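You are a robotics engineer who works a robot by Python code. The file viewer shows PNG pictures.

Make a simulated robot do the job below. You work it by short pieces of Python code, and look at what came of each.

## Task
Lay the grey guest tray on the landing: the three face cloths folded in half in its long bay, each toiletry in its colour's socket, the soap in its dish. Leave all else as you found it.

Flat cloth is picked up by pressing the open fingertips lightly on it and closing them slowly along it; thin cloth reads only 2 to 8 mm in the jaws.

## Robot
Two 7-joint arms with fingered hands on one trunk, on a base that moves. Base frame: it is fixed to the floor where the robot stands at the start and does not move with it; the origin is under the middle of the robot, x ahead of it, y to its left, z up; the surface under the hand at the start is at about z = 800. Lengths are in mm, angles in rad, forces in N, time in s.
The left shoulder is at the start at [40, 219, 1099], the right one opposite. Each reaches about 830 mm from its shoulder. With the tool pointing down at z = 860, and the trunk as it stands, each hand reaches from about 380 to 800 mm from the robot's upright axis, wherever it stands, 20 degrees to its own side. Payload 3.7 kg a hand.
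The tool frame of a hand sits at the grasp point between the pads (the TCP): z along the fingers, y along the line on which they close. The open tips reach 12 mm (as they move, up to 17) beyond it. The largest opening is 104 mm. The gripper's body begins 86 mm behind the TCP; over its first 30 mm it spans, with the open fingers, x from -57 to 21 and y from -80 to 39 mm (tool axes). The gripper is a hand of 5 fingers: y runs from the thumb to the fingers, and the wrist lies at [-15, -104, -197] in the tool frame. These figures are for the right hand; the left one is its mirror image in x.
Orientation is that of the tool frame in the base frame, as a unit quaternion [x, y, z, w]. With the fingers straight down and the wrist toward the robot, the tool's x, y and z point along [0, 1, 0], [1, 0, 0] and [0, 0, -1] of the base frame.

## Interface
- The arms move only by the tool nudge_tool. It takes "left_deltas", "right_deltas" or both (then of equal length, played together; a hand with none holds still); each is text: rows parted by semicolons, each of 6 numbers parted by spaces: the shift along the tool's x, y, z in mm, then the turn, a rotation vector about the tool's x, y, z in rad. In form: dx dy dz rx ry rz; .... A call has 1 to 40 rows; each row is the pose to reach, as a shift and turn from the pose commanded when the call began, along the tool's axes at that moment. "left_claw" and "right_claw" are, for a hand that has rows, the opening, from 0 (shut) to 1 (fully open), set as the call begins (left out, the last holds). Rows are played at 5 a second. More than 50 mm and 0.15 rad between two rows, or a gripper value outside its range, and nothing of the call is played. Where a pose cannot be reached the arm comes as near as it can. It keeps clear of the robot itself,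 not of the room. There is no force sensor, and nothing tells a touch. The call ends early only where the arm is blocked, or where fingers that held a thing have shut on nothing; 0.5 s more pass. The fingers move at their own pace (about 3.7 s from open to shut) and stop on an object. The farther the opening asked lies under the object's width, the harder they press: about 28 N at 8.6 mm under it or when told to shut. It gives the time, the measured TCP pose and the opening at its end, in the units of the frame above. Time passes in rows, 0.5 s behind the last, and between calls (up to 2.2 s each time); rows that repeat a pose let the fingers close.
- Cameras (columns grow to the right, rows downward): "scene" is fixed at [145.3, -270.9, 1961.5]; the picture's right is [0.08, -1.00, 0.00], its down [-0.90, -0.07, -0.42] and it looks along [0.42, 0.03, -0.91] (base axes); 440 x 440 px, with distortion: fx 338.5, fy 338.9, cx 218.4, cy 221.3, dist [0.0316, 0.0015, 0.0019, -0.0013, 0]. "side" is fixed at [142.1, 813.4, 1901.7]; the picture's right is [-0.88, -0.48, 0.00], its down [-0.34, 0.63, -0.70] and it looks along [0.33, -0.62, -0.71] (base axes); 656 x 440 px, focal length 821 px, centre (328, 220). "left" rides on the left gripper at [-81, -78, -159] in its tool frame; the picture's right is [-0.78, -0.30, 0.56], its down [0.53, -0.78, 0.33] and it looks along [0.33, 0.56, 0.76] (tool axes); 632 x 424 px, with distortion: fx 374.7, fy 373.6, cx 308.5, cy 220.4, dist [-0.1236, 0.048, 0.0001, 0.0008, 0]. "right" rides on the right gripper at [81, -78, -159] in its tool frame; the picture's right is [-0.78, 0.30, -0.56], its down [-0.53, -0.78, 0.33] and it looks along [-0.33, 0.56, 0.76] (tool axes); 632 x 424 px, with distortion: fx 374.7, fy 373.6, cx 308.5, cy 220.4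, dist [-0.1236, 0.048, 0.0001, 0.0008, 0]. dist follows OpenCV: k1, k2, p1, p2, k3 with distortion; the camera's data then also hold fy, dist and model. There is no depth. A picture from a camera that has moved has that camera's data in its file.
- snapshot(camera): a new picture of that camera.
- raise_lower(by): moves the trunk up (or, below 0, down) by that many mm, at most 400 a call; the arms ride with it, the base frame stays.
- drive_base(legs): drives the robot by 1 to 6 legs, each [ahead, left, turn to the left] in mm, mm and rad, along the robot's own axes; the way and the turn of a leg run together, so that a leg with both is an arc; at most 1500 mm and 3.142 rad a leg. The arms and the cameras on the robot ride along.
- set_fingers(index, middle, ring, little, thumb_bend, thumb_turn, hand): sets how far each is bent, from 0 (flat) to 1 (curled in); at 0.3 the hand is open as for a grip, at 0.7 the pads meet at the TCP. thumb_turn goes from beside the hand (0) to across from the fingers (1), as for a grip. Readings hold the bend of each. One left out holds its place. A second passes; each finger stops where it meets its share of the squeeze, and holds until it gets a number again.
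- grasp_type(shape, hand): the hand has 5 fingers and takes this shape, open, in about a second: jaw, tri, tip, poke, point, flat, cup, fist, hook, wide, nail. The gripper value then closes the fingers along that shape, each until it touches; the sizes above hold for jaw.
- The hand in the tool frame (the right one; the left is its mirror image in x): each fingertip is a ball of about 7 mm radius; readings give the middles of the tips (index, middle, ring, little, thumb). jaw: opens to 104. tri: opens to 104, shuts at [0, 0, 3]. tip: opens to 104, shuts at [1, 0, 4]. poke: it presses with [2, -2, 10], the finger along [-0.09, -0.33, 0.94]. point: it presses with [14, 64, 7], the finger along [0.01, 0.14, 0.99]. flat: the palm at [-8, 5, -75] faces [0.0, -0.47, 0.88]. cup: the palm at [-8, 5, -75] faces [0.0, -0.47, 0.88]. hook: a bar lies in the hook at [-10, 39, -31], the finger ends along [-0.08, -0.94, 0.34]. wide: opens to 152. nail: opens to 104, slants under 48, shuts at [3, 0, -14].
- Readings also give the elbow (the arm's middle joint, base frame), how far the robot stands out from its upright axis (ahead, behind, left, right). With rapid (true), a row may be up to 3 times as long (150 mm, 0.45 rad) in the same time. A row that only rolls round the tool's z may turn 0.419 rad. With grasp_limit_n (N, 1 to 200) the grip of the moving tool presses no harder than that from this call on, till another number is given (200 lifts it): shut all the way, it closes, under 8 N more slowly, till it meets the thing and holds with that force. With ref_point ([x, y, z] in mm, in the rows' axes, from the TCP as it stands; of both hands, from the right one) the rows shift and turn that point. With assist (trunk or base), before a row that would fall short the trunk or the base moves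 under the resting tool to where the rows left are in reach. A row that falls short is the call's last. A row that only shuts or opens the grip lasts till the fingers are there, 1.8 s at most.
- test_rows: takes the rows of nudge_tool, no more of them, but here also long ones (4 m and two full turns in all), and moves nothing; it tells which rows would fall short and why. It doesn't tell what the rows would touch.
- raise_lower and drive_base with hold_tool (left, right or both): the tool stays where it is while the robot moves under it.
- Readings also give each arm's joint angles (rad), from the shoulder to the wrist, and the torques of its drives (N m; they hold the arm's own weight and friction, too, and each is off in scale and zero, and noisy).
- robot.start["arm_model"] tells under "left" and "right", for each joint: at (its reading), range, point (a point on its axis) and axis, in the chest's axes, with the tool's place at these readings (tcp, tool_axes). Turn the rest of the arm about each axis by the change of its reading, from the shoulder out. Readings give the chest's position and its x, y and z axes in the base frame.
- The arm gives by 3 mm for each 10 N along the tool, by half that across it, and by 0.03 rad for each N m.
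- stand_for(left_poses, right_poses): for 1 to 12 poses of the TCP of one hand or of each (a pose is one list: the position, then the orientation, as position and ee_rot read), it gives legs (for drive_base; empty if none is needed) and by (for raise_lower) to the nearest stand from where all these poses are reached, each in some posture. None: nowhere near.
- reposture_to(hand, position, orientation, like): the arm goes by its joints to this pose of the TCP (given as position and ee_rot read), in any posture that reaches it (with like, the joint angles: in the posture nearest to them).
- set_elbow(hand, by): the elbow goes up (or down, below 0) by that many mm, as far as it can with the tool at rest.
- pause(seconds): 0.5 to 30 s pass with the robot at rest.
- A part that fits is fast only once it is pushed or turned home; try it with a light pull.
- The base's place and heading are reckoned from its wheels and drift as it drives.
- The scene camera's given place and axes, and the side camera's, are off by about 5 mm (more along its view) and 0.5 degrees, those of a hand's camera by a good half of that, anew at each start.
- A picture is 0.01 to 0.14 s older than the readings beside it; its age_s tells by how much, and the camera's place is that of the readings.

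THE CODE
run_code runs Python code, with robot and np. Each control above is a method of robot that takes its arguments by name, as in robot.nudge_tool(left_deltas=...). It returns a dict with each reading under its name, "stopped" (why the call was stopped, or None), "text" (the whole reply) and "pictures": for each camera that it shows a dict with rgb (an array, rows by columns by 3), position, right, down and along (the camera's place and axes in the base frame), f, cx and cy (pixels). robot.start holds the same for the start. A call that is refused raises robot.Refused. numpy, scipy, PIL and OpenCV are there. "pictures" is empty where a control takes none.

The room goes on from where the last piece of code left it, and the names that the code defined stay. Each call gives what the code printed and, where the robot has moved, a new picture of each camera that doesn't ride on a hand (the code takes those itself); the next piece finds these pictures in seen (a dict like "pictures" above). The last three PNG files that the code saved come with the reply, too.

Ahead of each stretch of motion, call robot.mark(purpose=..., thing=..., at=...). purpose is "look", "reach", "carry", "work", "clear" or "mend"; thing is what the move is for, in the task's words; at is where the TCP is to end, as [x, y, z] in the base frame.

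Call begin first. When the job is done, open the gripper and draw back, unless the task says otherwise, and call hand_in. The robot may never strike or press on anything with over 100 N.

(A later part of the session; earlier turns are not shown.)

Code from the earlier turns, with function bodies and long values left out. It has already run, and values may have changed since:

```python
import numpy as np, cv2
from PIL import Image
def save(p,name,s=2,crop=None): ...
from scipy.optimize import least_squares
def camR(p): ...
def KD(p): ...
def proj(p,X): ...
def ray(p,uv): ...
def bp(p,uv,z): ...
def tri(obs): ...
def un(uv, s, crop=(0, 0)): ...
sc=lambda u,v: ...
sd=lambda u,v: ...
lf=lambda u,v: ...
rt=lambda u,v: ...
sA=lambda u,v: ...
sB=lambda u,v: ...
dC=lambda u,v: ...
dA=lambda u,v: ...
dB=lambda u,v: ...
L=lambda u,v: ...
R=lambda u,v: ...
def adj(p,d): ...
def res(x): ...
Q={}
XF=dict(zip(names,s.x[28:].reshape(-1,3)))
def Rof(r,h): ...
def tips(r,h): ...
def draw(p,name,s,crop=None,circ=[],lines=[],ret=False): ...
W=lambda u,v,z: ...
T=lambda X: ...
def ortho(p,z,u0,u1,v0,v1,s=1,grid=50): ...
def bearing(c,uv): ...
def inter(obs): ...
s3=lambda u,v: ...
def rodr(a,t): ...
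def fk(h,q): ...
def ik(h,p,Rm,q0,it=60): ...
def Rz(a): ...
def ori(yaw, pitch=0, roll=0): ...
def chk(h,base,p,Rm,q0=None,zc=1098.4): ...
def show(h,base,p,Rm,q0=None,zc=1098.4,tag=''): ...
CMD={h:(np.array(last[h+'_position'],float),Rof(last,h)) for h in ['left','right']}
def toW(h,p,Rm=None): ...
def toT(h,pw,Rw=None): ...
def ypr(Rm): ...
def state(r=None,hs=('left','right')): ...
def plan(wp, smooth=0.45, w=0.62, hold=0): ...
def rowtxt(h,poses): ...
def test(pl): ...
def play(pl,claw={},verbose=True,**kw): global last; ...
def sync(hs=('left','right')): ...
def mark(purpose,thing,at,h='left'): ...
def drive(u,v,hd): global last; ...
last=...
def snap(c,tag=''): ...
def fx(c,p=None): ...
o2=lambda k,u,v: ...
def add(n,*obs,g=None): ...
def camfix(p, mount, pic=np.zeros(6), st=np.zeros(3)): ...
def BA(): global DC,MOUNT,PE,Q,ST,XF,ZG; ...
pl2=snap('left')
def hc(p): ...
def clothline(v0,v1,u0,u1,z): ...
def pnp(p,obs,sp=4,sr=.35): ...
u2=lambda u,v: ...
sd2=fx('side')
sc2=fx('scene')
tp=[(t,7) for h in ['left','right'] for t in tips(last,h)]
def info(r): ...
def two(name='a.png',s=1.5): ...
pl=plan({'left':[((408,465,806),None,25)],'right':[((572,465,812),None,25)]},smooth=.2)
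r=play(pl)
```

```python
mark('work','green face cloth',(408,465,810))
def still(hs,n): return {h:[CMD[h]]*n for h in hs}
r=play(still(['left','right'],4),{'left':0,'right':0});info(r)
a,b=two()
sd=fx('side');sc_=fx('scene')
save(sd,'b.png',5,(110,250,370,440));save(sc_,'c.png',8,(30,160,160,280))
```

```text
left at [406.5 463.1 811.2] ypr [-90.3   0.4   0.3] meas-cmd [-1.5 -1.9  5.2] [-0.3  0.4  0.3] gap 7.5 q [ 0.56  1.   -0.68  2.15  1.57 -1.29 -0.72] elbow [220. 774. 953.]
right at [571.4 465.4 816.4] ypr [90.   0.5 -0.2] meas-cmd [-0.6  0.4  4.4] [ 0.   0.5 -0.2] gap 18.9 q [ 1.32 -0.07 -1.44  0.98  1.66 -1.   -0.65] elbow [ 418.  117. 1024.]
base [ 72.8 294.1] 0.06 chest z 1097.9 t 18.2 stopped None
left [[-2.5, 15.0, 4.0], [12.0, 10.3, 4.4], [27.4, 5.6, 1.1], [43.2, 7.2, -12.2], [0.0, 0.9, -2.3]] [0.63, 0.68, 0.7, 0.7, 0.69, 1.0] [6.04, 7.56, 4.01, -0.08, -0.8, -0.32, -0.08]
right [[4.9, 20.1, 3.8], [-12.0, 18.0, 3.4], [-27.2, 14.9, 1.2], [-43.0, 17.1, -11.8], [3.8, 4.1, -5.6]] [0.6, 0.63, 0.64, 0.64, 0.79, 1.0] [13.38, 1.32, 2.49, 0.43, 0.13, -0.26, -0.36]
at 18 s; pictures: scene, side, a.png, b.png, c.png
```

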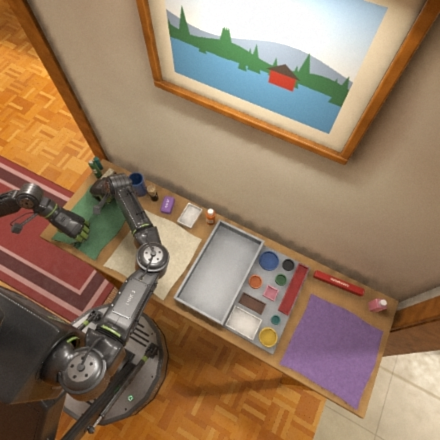

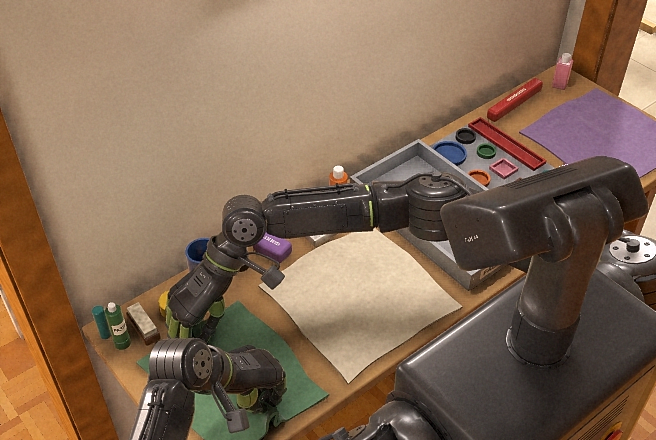

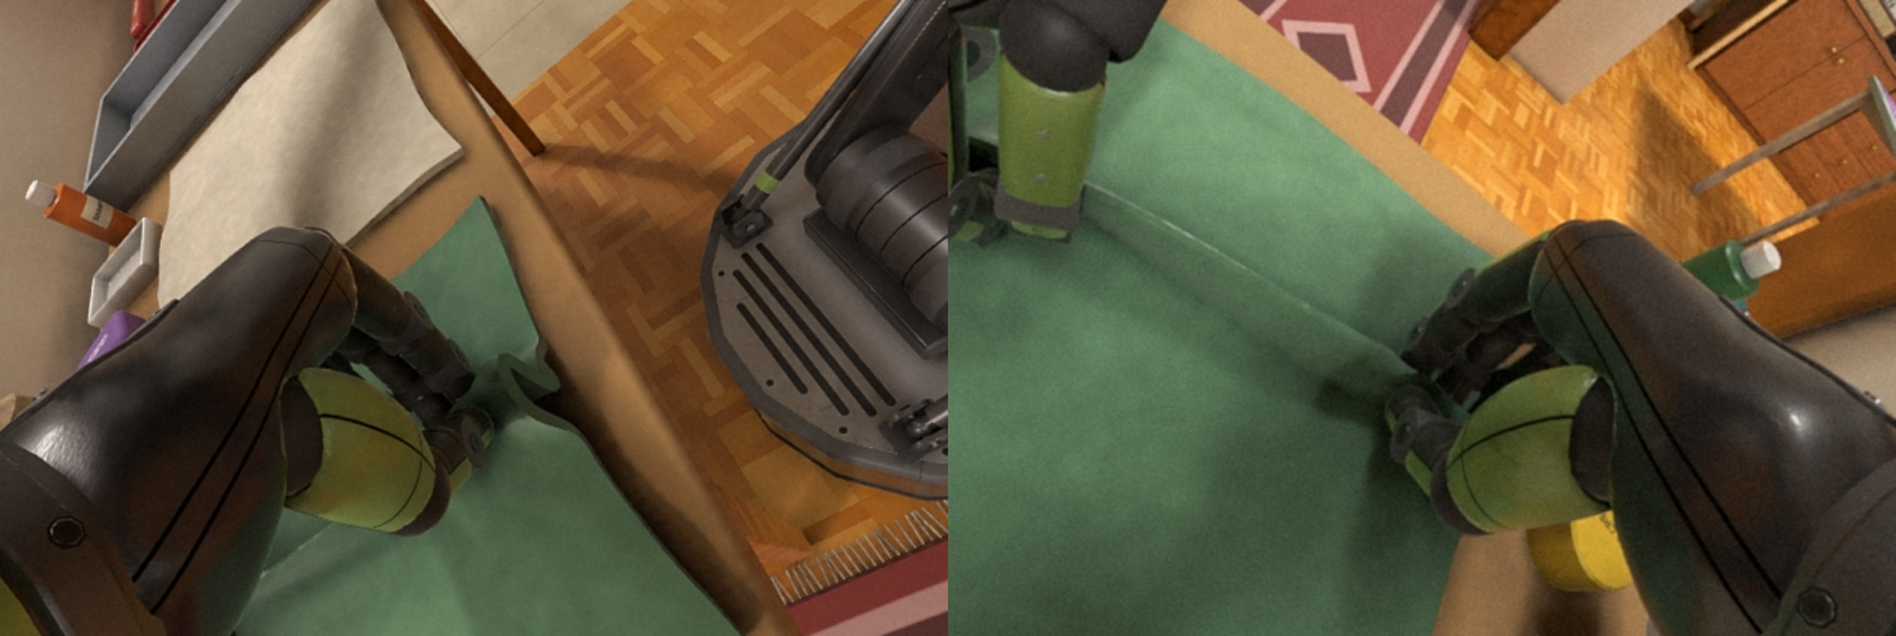

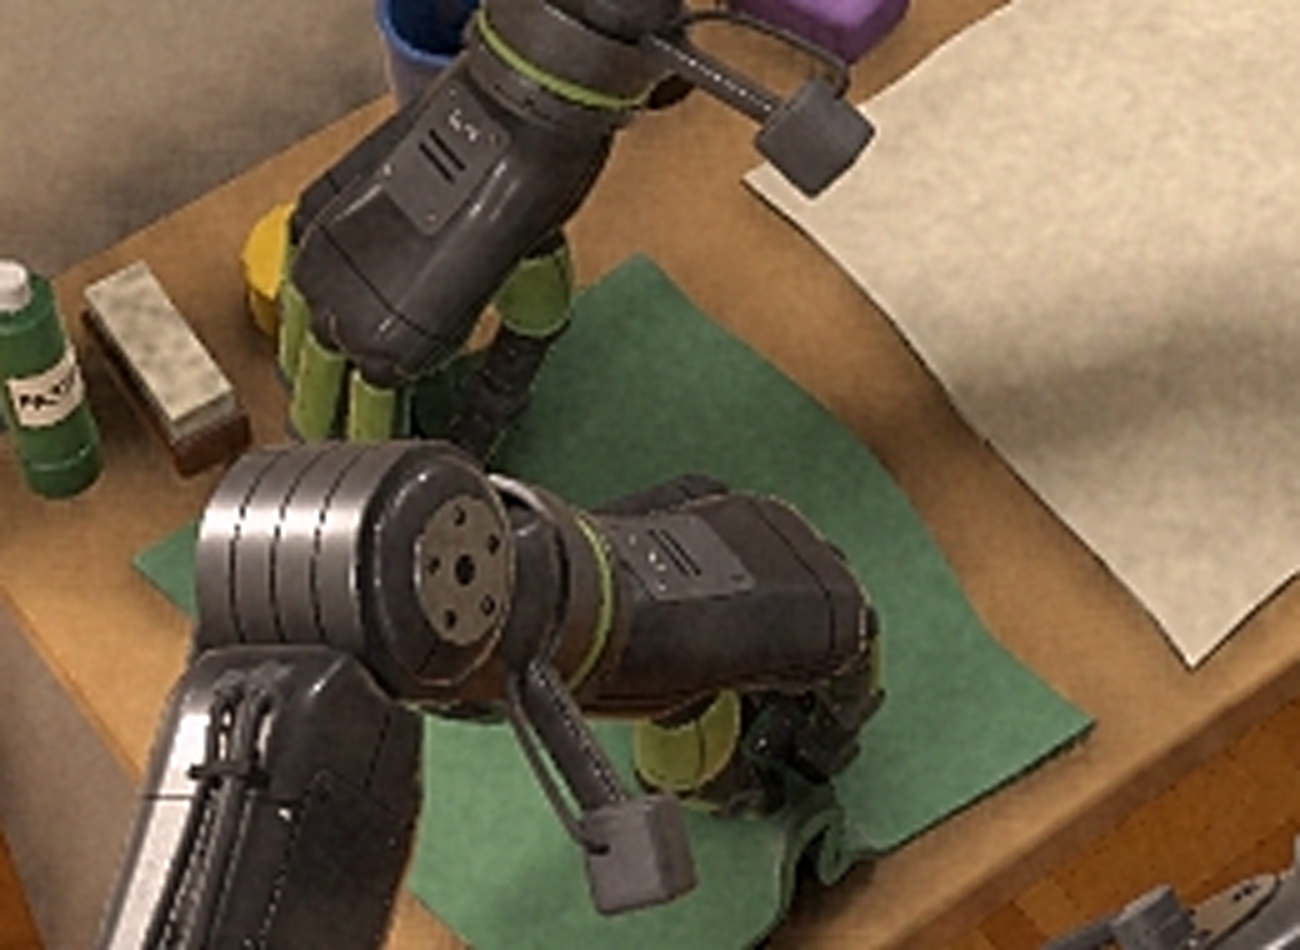

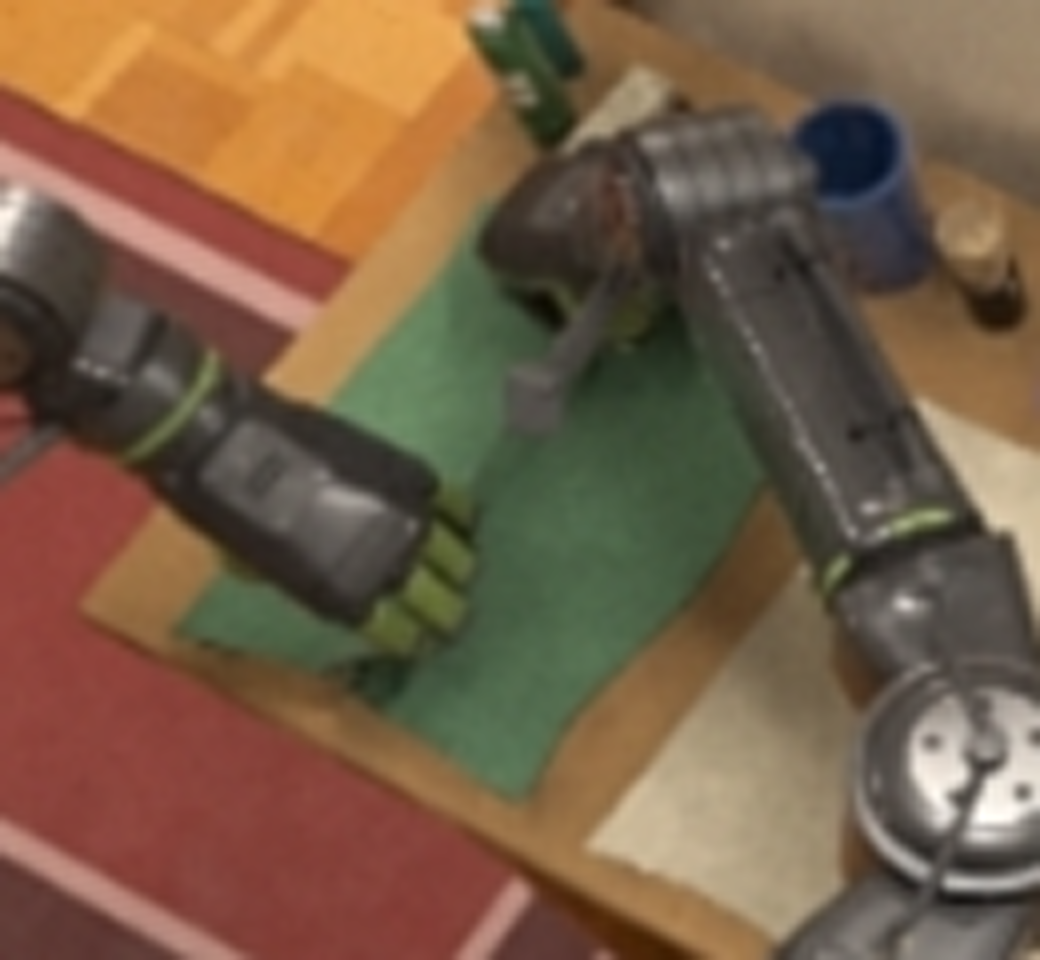

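```python
Image.fromarray(np.hstack([ortho(sd,802.5,330,720,300,640,2),ortho(sc_,802.5,330,720,300,640,2)])).save('c.png')
mark('carry','green face cloth',(408,465,945))
pl=plan({'left':[((408,465,830),None,50),((408,465,945),None,110)],'right':[((572,465,836),None,50),((572,465,951),None,110)]})
r=play(pl);info(r)
a,b=two()
sd=fx('side');sc_=fx('scene')
save(sd,'b.png',5,(110,220,370,440))
```

```text
left at [407.2 464.4 946.3] ypr [-90.2   0.2   0. ] meas-cmd [-0.8 -0.6  1.3] [-0.2  0.2  0. ] gap 2.0 q [ 0.9   0.97 -0.57  2.19  1.82 -1.55 -0.48] elbow [269. 770. 995.]
right at [570.7 464.5 951.7] ypr [90.3 -0.1 -0.2] meas-cmd [-1.3 -0.5  0.7] [ 0.3 -0.1 -0.2] gap 14.7 q [ 1.62 -0.05 -1.45  1.02  1.87 -1.13 -0.55] elbow [ 428.  112. 1115.]
base [ 72.9 294. ] 0.06 chest z 1097.9 t 20.7 stopped None
left [[-2.9, 13.3, 5.3], [10.8, 5.7, 2.2], [28.2, 3.5, -0.8], [43.2, 4.4, -12.2], [-1.9, -0.3, -0.9]] [0.62, 0.71, 0.71, 0.71, 0.71, 1.0] [9.8, 3.98, 5.29, 0.55, 0.69, 0.43, 0.17]
right [[4.1, 19.4, 4.1], [-11.0, 16.1, 2.9], [-26.8, 11.0, 0.2], [-43.0, 14.0, -12.4], [2.9, 5.4, -4.0]] [0.6, 0.64, 0.67, 0.67, 0.75, 1.0] [16.53, 1.92, 5.92, -1.19, 0.06, 0.8, -0.27]
at 21 s; pictures: scene, side, c.png, a.png, b.png
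```

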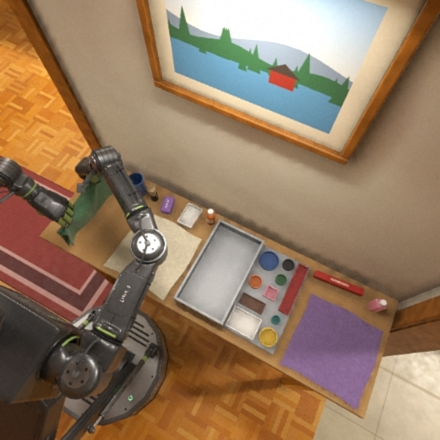

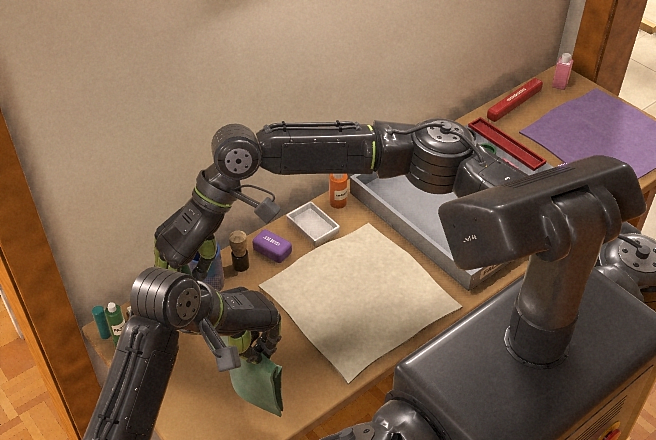

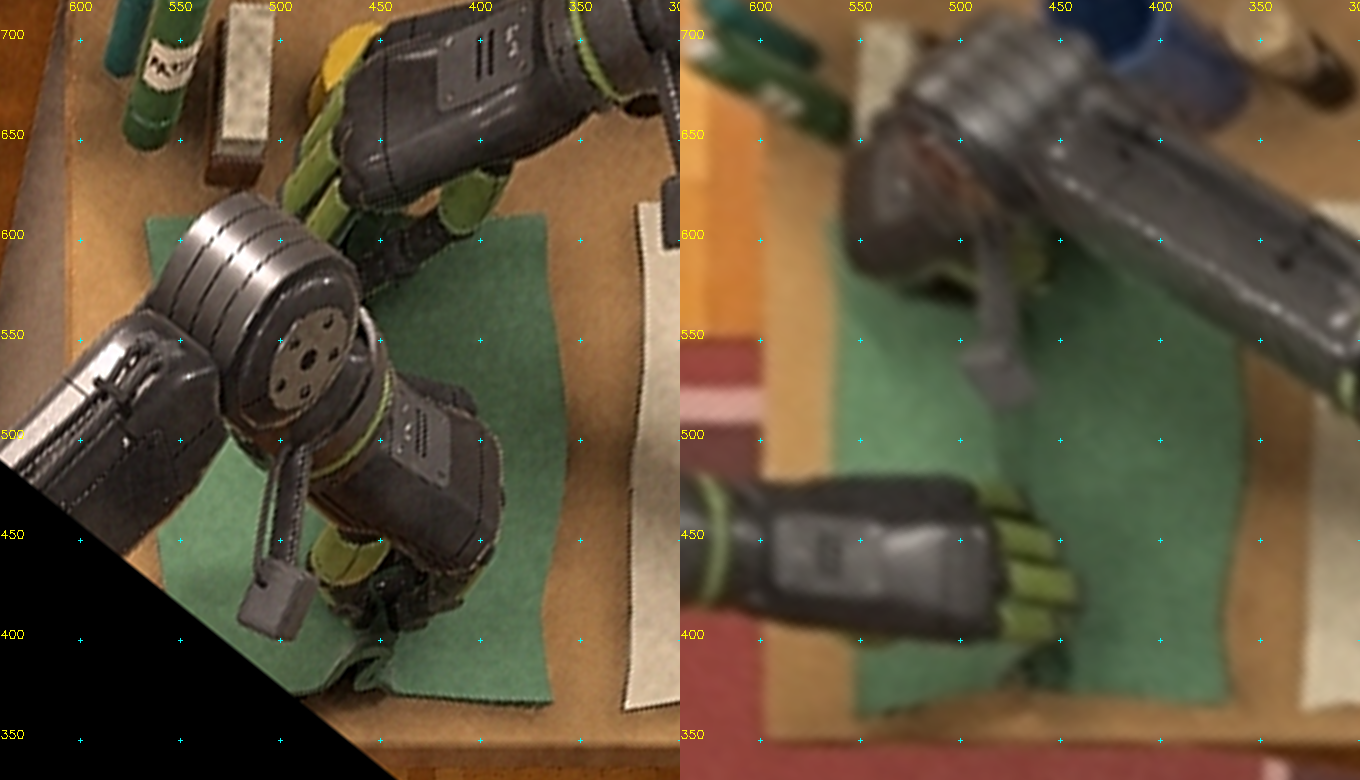

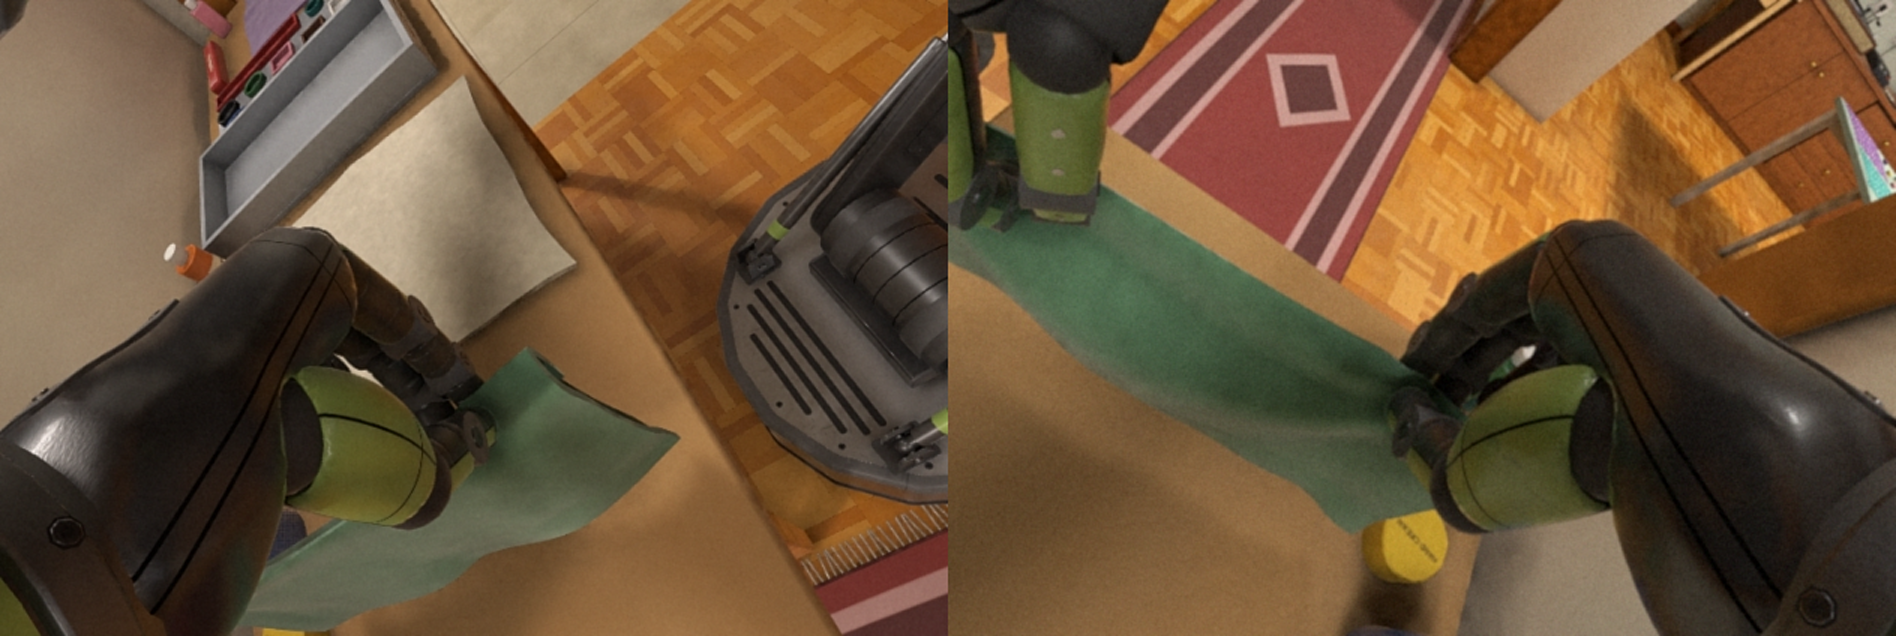

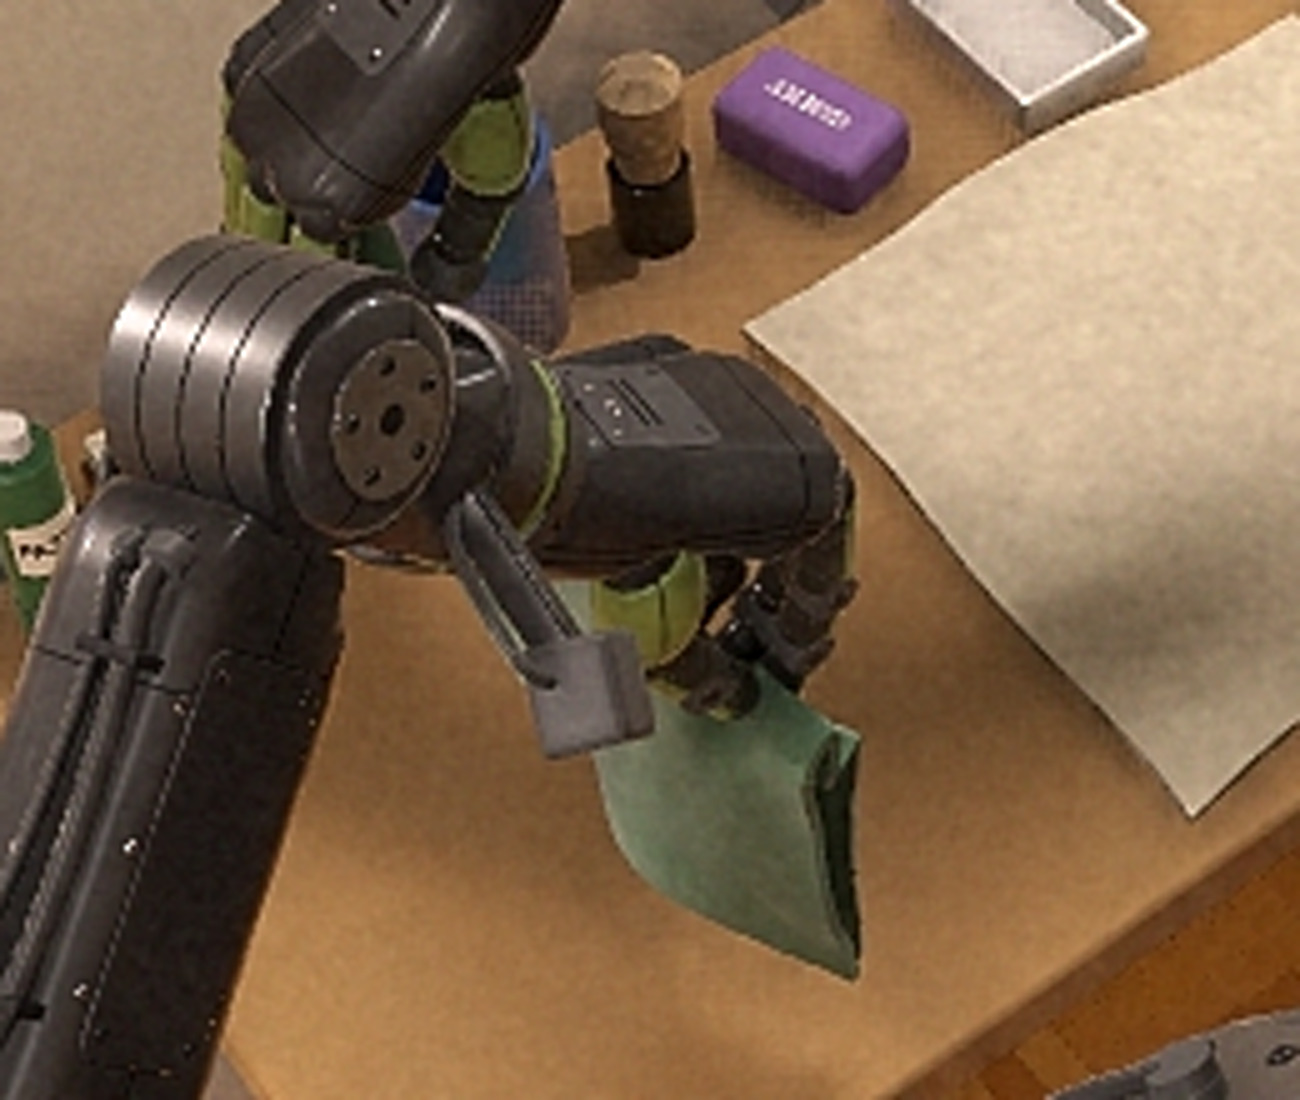

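```python
X,e=tri([(sd,un((856,980),5,(110,220))),(hc(a),un((680,437),1.5))]);print('near corner',T(X),e)
X,e=tri([(sd,un((858,738),5,(110,220))),(hc(a),un((528,348),1.5))]);print('near top',T(X),e)
old={h:(CMD[h][0].copy(),CMD[h][1].copy()) for h in CMD}
def drive2(u,v,hd):
    old=dict(CMD); b0=last['robot x, y, heading']; c0=last['chest position']
    r=drive(u,v,hd); b1=last['robot x, y, heading']; A=Rz(b1[2]-b0[2])
    for h in CMD: CMD[h]=(A@(old[h][0]-[b0[0],b0[1],0])+[b1[0],b1[1],0],A@old[h][1])
    state(); return r
mark('carry','green face cloth',(408,245,945))
drive2(70,75,0)
a,b=two(s=1.5); save(a,'b.png',2)
```

```text
near corner [357.94 466.48 854.09] [array([-2.7,  1.9]), array([-3. , -6.5])]
near top [378.17 441.33 937.06] [array([ 0.2, -1. ]), array([2.3, 0.9])]
leg [  -2.99 -218.99] -0.001039991829231257
left at [403.7 239.6 946.8] ypr [-90.1   0.1   0.1] meas-cmd [0. 0. 0.] [0. 0. 0.] gap 2.0 q [ 0.9   0.97 -0.57  2.19  1.82 -1.55 -0.48] elbow [266. 545. 995.]
right at [567.7 240.1 952.1] ypr [90.5  0.  -0.2] meas-cmd [0. 0. 0.] [0. 0. 0.] gap 14.7 q [ 1.62 -0.05 -1.45  1.02  1.87 -1.13 -0.56] elbow [ 425. -112. 1115.]
base [67. 72.] 0.0 chest z 1097.8 t 23.5 stopped None
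left at [403.7 239.6 946.8] ypr [-90.1   0.1   0.1] meas-cmd [ 1.3 -3.1  1.8] [-0.   0.1  0.1] gap 2.0 q [ 0.9   0.97 -0.57  2.19  1.82 -1.55 -0.48] elbow [266. 545. 995.]
right at [567.7 240.1 952.1] ypr [90.5  0.  -0.2] meas-cmd [ 1.4 -2.5  1.1] [ 0.5  0.  -0.2] gap 14.7 q [ 1.62 -0.05 -1.45  1.02  1.87 -1.13 -0.56] elbow [ 425. -112. 1115.]
base [67. 72.] 0.0 chest z 1097.8 t 23.5 stopped None
at 24 s; pictures: scene, side, a.png, b.png
```

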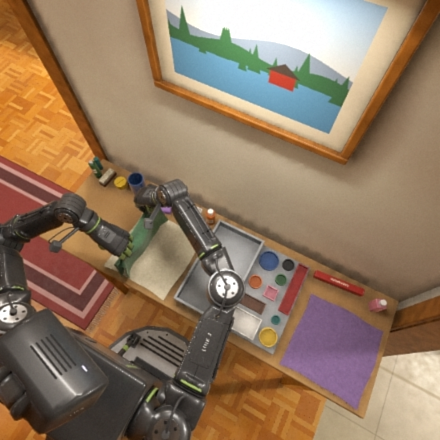

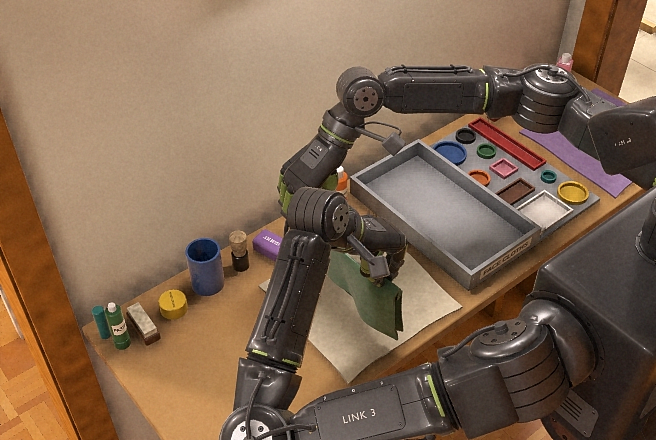

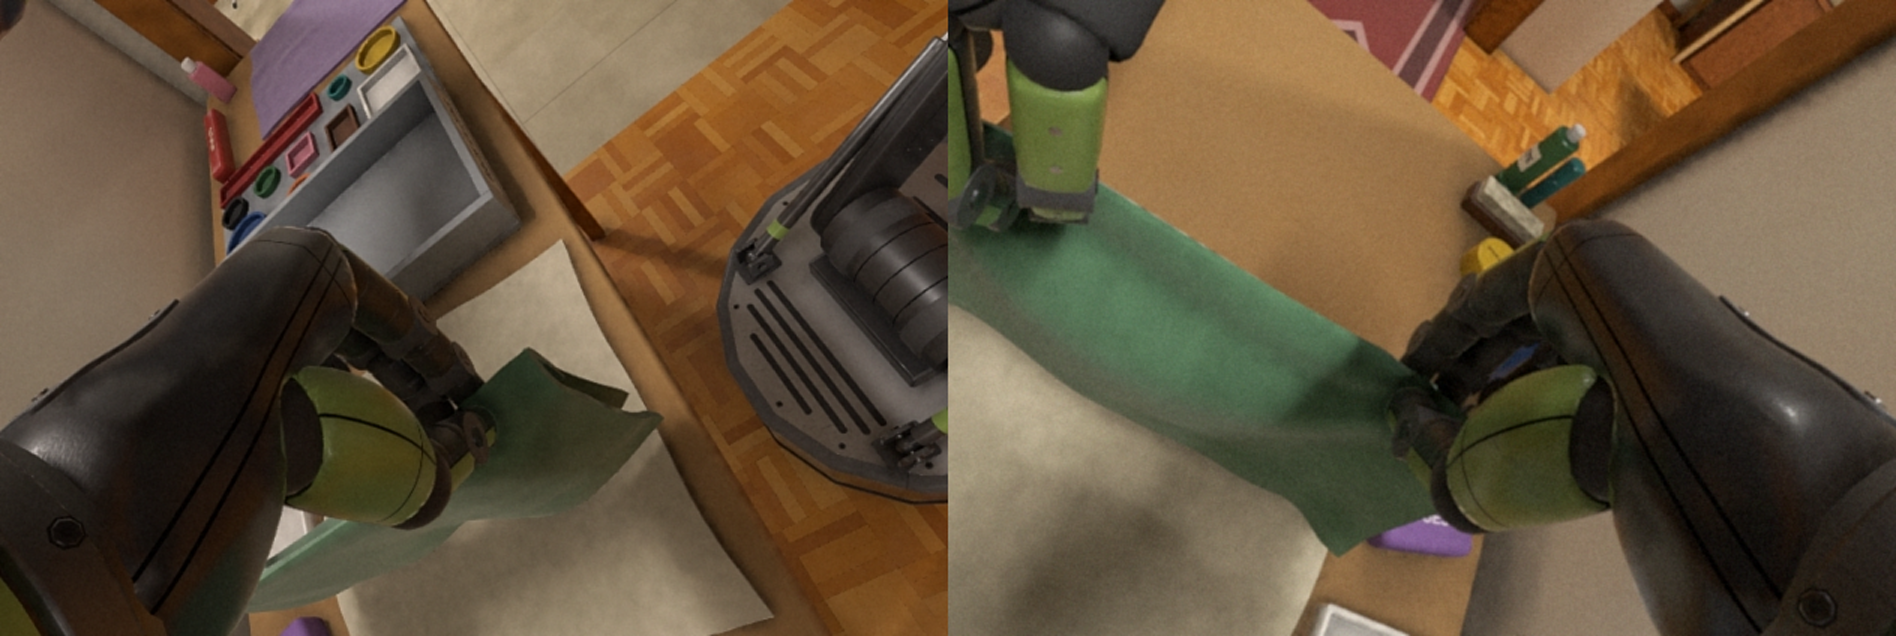

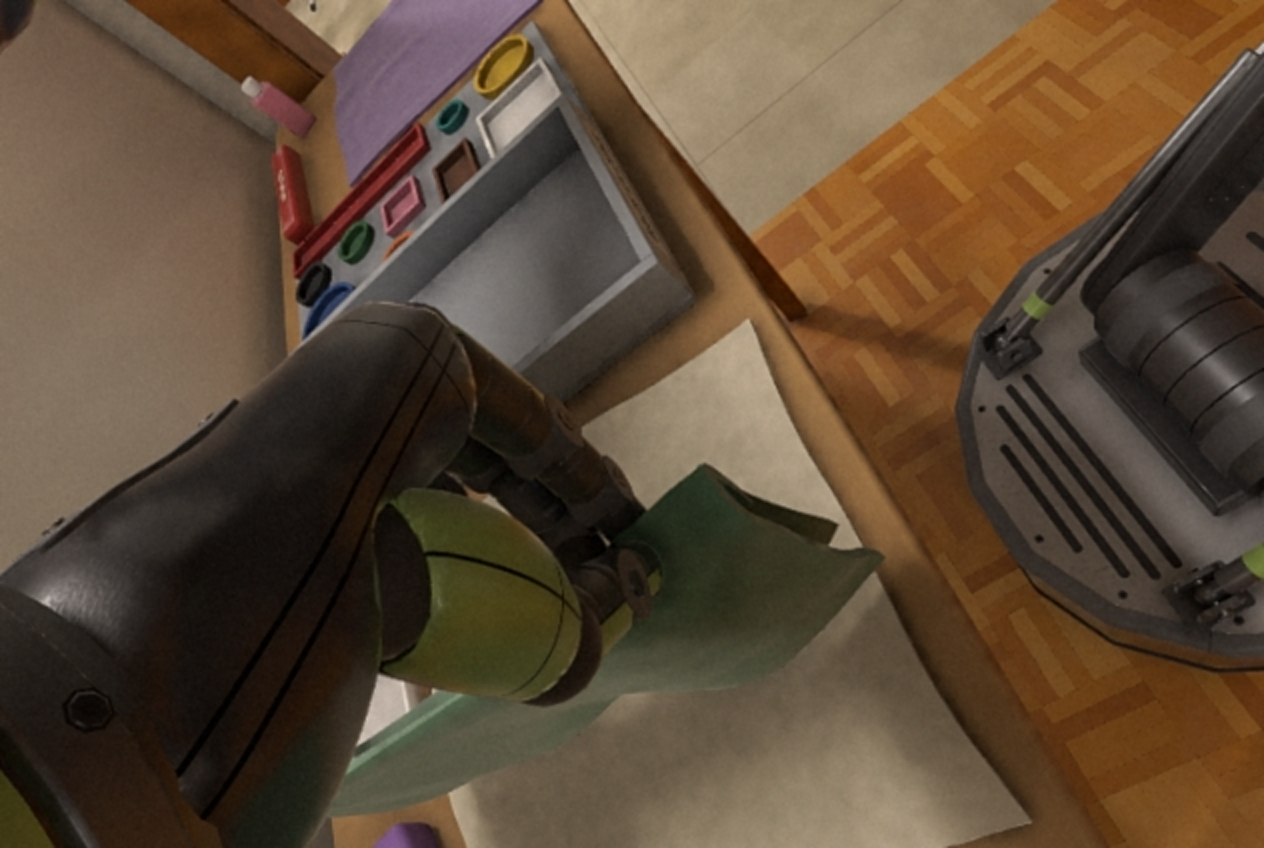

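```python
def drive2(u,v,hd):
    rel={h:(Rof(last,h).T@(CMD[h][0]-last[h+'_position']),Rof(last,h).T@CMD[h][1]) for h in CMD}
    r=drive(u,v,hd)
    for h in CMD: CMD[h]=(np.array(r[h+'_position'])+Rof(r,h)@rel[h][0],Rof(r,h)@rel[h][1])
    return r
CMD['left']=(np.array(last['left_position'])-W(-.8,-.6,1.3),CMD['left'][1]);CMD['right']=(np.array(last['right_position'])-W(-1.3,-.5,.7),CMD['right'][1])
ql,dl=pnp(a,[('cNR',u2(750,319)),('cNL',u2(1032,822)),('bNL',u2(659,259)),('bNR',u2(565,91)),('syellow',u2(502,63)),('sgreen',u2(354,241)),('sblack',u2(312,283)),('pFL',u2(352,184))],sp=6,sr=.6)
u15=lambda u,v:un((u-948,v),1.5)
qr,dr=pnp(b,[('pastecap',u15(1580,131)),('dNL',u15(1324,603)),('nbNL',u15(1493,175))],sp=6,sr=.6)
pl=plan({'left':[((440,80,918),None,170),((452,0,893),None,110),((454,-55,858),None,70),((454,-75,829),None,50)],
         'right':[((604,70,924),None,170),((616,-12,899),None,110),((618,-67,864),None,70),((618,-87,835),None,50)]})
test(pl);
```

```text
true - told (table axes) [-0.8  1.9  1.3] [-0.02 -0.32 -1.04] res [ 0.3 -0.5  0.   0.1 -0.3  0.3  0.2  0.3 -0.2  0.1  0.6 -0.5 -0.1 -0.5 -0.4  0.4] sd [0.9 0.5 1.4]
true - told (table axes) [ 4.4 -7.  -2.5] [-0.14  0.31 -0.33] res [ 0.7  0.3  0.  -0.  -1.  -0.2] sd [1.5 1.7 3.2]
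20 rows: every row is in reach
left fingertips at the last pose, as now bent (base frame): [[381.0, -256.0, 826.0], [397.0, -254.0, 828.0], [414.0, -257.0, 831.0], [428.0, -264.0, 843.0], [388.0, -243.0, 832.0]]
right fingertips at the last pose, as now bent (base frame): [[542.0, -299.0, 832.0], [555.0, -307.0, 833.0], [568.0, -318.0, 835.0], [584.0, -321.0, 848.0], [538.0, -312.0, 840.0]]
at 26 s; pictures: scene, side
```

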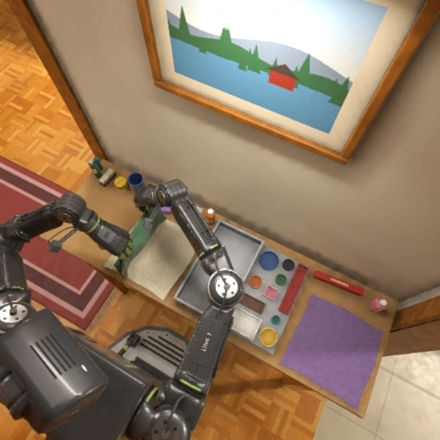

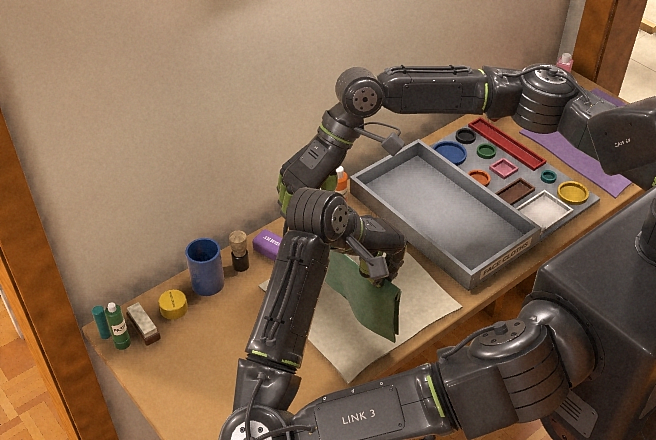

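```python
mark('carry','green face cloth',(454,-75,829))
pl=plan({'left':[((440,80,912),None,170),((453,0,888),None,110),((455,-55,857),None,70),((455,-75,829),None,50)],
         'right':[((603,76,917),None,170),((616,-4,893),None,110),((618,-59,862),None,70),((618,-79,834),None,50)]})
r=play(pl);info(r)
a,b=two()
sd=fx('side');sc_=fx('scene')
save(sd,'b.png',5,(330,100,590,310));save(sc_,'c.png',7,(160,200,300,350))
```

```text
left at [454.3 -75.2 830.7] ypr [-90.2   0.1   0.2] meas-cmd [-0.7 -0.2  1.7] [-0.2  0.1  0.2] gap 2.0 q [ 1.01  0.08 -1.13  1.64  1.15 -1.3  -0.25] elbow [382. 295. 935.]
right at [619.6 -78.7 834.7] ypr [90.4  0.1 -0.4] meas-cmd [1.6 0.3 0.7] [ 0.4  0.1 -0.4] gap 14.7 q [ 1.34  0.63 -1.38  1.2   1.95 -1.24 -1.13] elbow [ 372. -320. 1041.]
base [67. 72.] 0.0 chest z 1096.5 t 30.8 stopped None
left [[-2.9, 13.3, 5.3], [10.8, 5.7, 2.2], [28.2, 3.5, -0.8], [43.2, 4.4, -12.2], [-1.9, -0.3, -0.9]] [0.62, 0.7, 0.71, 0.71, 0.71, 1.0] [12.74, -2.37, 6.31, 2.85, 0.28, 0.57, 0.05]
right [[4.1, 19.4, 4.1], [-11.0, 16.1, 2.9], [-26.8, 11.0, 0.2], [-43.0, 14.0, -12.4], [2.9, 5.4, -4.0]] [0.6, 0.64, 0.67, 0.67, 0.75, 1.0] [15.33, 1.87, 5.81, 0.47, 0.73, 0.39, -0.2]
at 31 s; pictures: scene, side, a.png, b.png, c.png
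```

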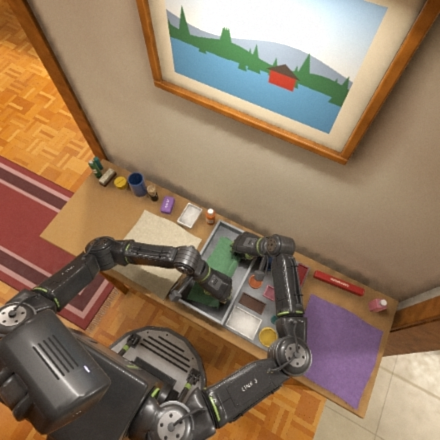

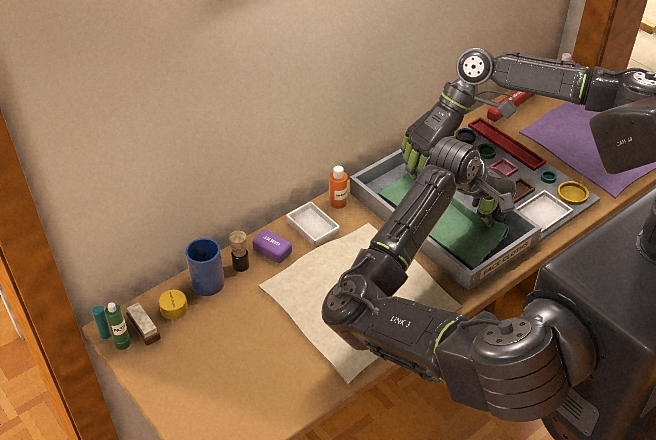

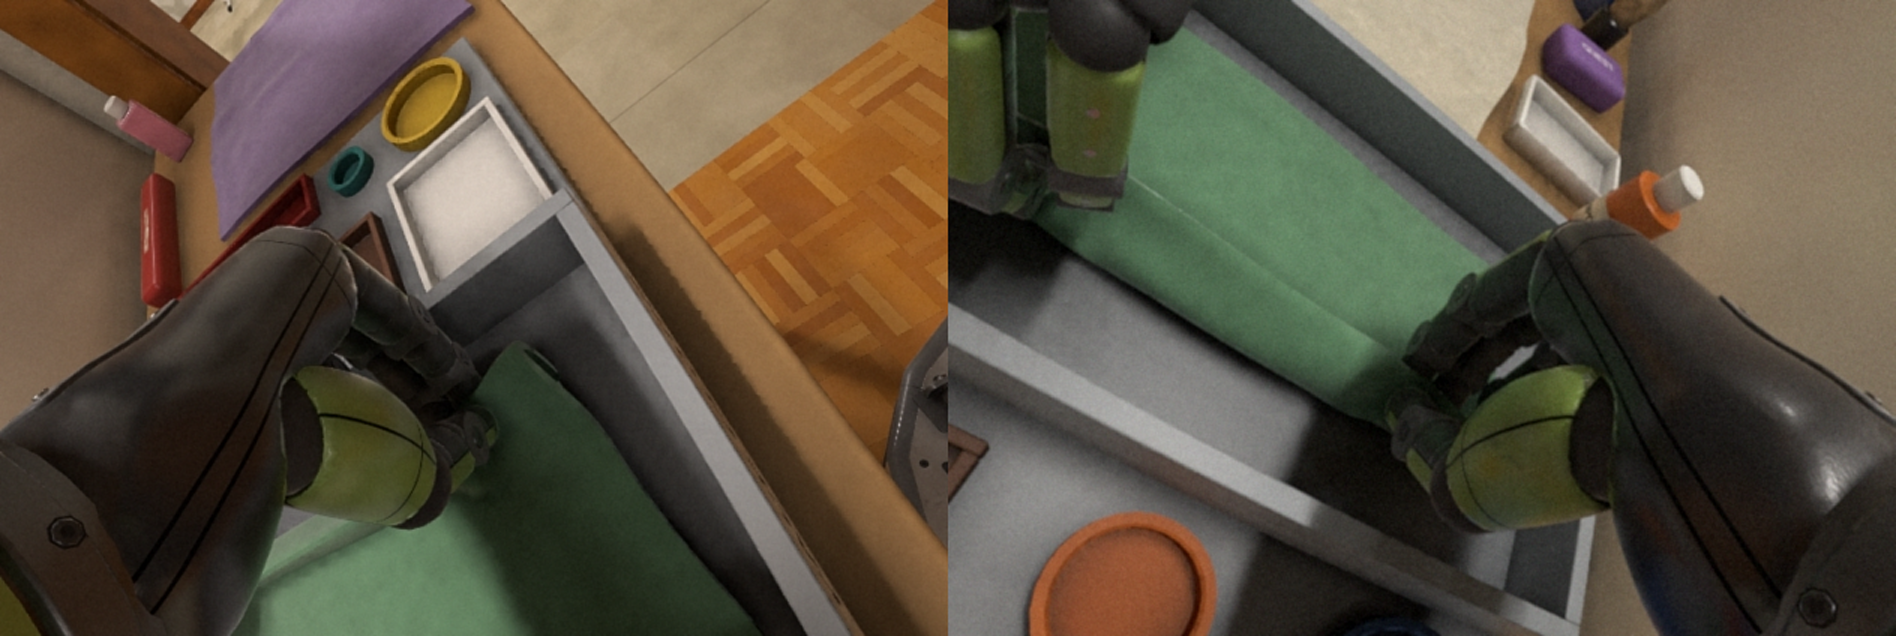

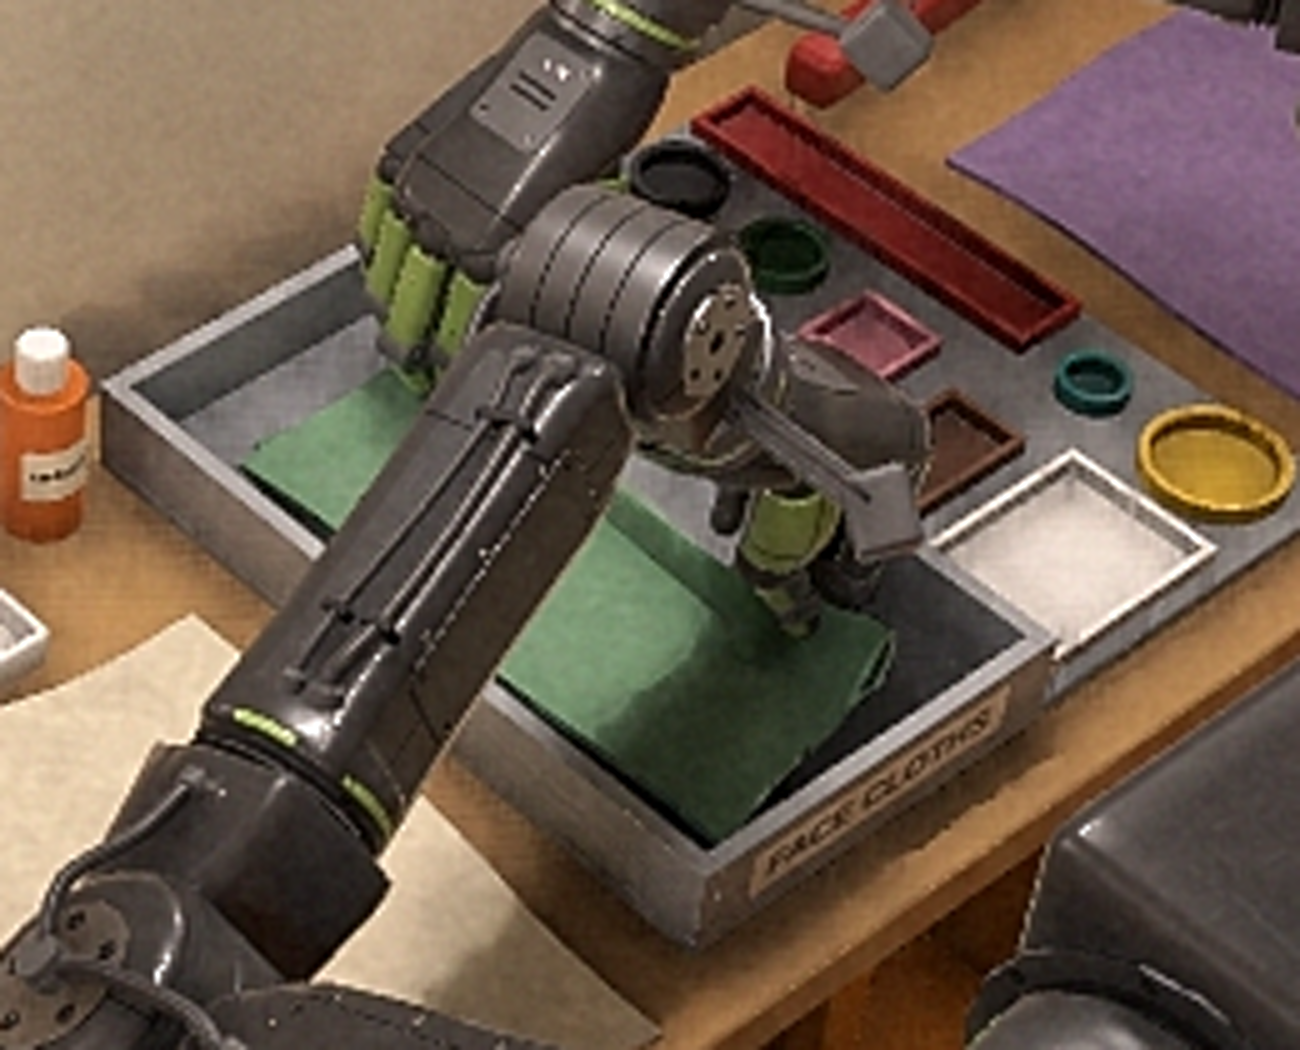

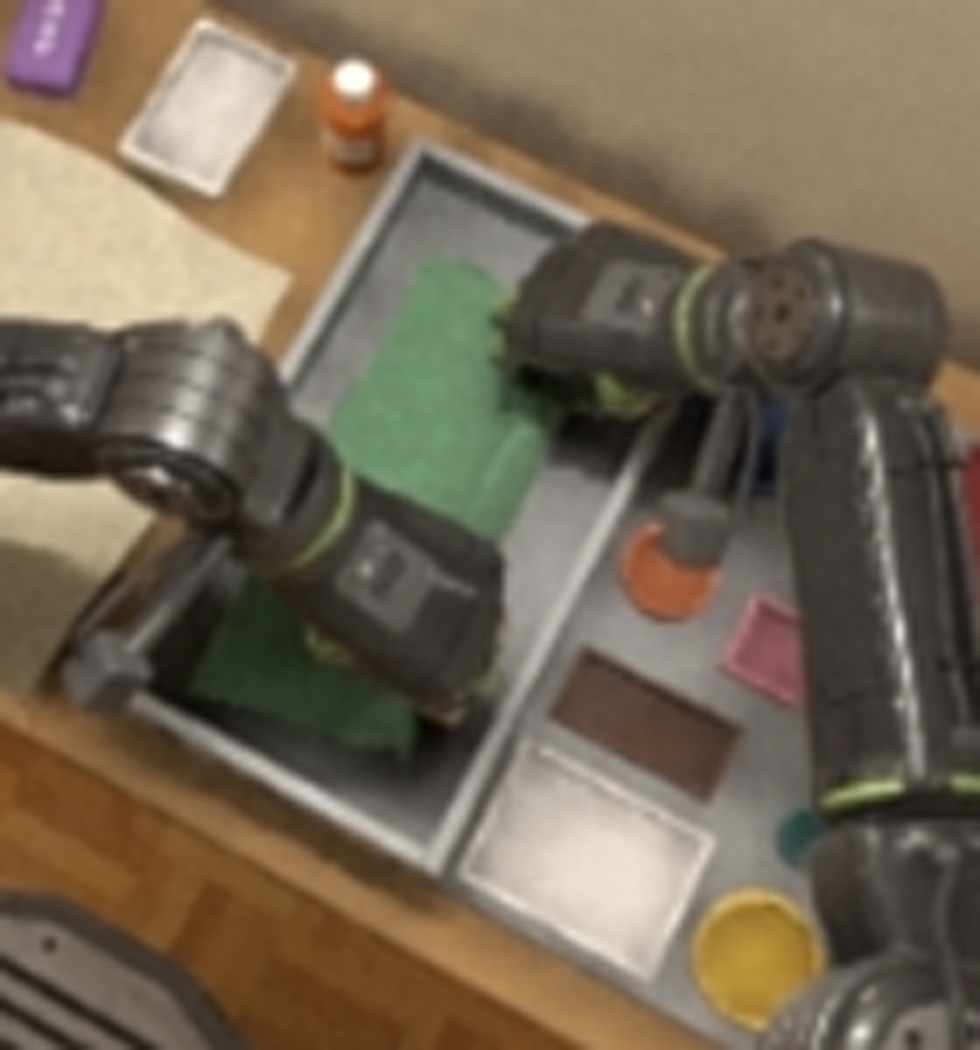

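```python
mark('clear','green face cloth',(440,-20,905))
r=play(still(['left','right'],1),{'left':.26,'right':.26});info(r)
pl=plan({'left':[((455,-75,875),None,80),((440,-20,905),None,160)],'right':[((618,-79,880),None,80),((603,-20,910),None,160)]})
r=play(pl);info(r)
a,b=two()
sd=fx('side');sc_=fx('scene')
save(sd,'b.png',5,(330,100,590,310));save(sc_,'c.png',7,(160,200,300,350))
```

```text
left at [454.3 -75.3 830.5] ypr [-90.1   0.1   0.2] meas-cmd [-0.7 -0.3  1.5] [-0.   0.1  0.2] gap 28.3 q [ 1.01  0.08 -1.13  1.64  1.14 -1.3  -0.24] elbow [382. 295. 935.]
right at [619.9 -78.9 834.7] ypr [90.3  0.1 -0.4] meas-cmd [1.9 0.1 0.7] [ 0.3  0.1 -0.4] gap 27.0 q [ 1.34  0.63 -1.38  1.2   1.95 -1.23 -1.13] elbow [ 372. -320. 1041.]
base [67. 72.] 0.0 chest z 1096.5 t 32.0 stopped None
left [[-5.8, 21.4, 4.5], [10.2, 21.1, 4.0], [27.8, 20.8, -0.3], [42.6, 23.7, -12.0], [-0.3, -21.7, 3.2]] [0.6, 0.6, 0.59, 0.6, 0.59, 1.0] [13.66, -2.4, 6.31, 2.62, 0.09, 0.67, -0.01]
right [[6.0, 20.9, 3.5], [-11.2, 20.7, 4.2], [-26.7, 21.3, 0.8], [-43.1, 23.1, -11.8], [0.4, -21.5, 3.2]] [0.6, 0.59, 0.6, 0.6, 0.6, 1.0] [14.75, 2.72, 5.33, 0.55, 0.87, 0.24, -0.25]
left at [439.3 -19.7 906.6] ypr [-90.1   0.1   0.1] meas-cmd [-0.7  0.3  1.6] [-0.   0.1  0.1] gap 28.1 q [ 1.1   0.2  -1.    1.85  1.29 -1.46 -0.14] elbow [394. 335. 961.]
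right at [603.6 -19.7 911.2] ypr [90.3  0.1 -0.4] meas-cmd [0.6 0.3 1.2] [ 0.3  0.1 -0.4] gap 27.2 q [ 1.51  0.58 -1.41  1.32  1.97 -1.25 -0.89] elbow [ 386. -305. 1080.]
base [67. 72.] 0.0 chest z 1093.5 t 34.2 stopped None
left [[-5.8, 21.4, 4.5], [10.9, 20.4, 4.5], [27.8, 20.8, -0.3], [42.6, 23.7, -12.0], [-0.3, -21.7, 3.2]] [0.6, 0.6, 0.59, 0.6, 0.59, 1.0] [13.0, -1.41, 6.28, 1.33, 0.09, 0.67, -0.03]
right [[6.0, 20.9, 3.5], [-11.2, 20.7, 4.2], [-26.7, 21.3, 0.8], [-43.1, 23.1, -11.8], [0.4, -21.5, 3.2]] [0.6, 0.59, 0.6, 0.6, 0.6, 1.0] [15.25, 1.83, 6.16, 0.21, 0.8, 0.33, -0.27]
at 34 s; pictures: scene, side, a.png, b.png, c.png
```

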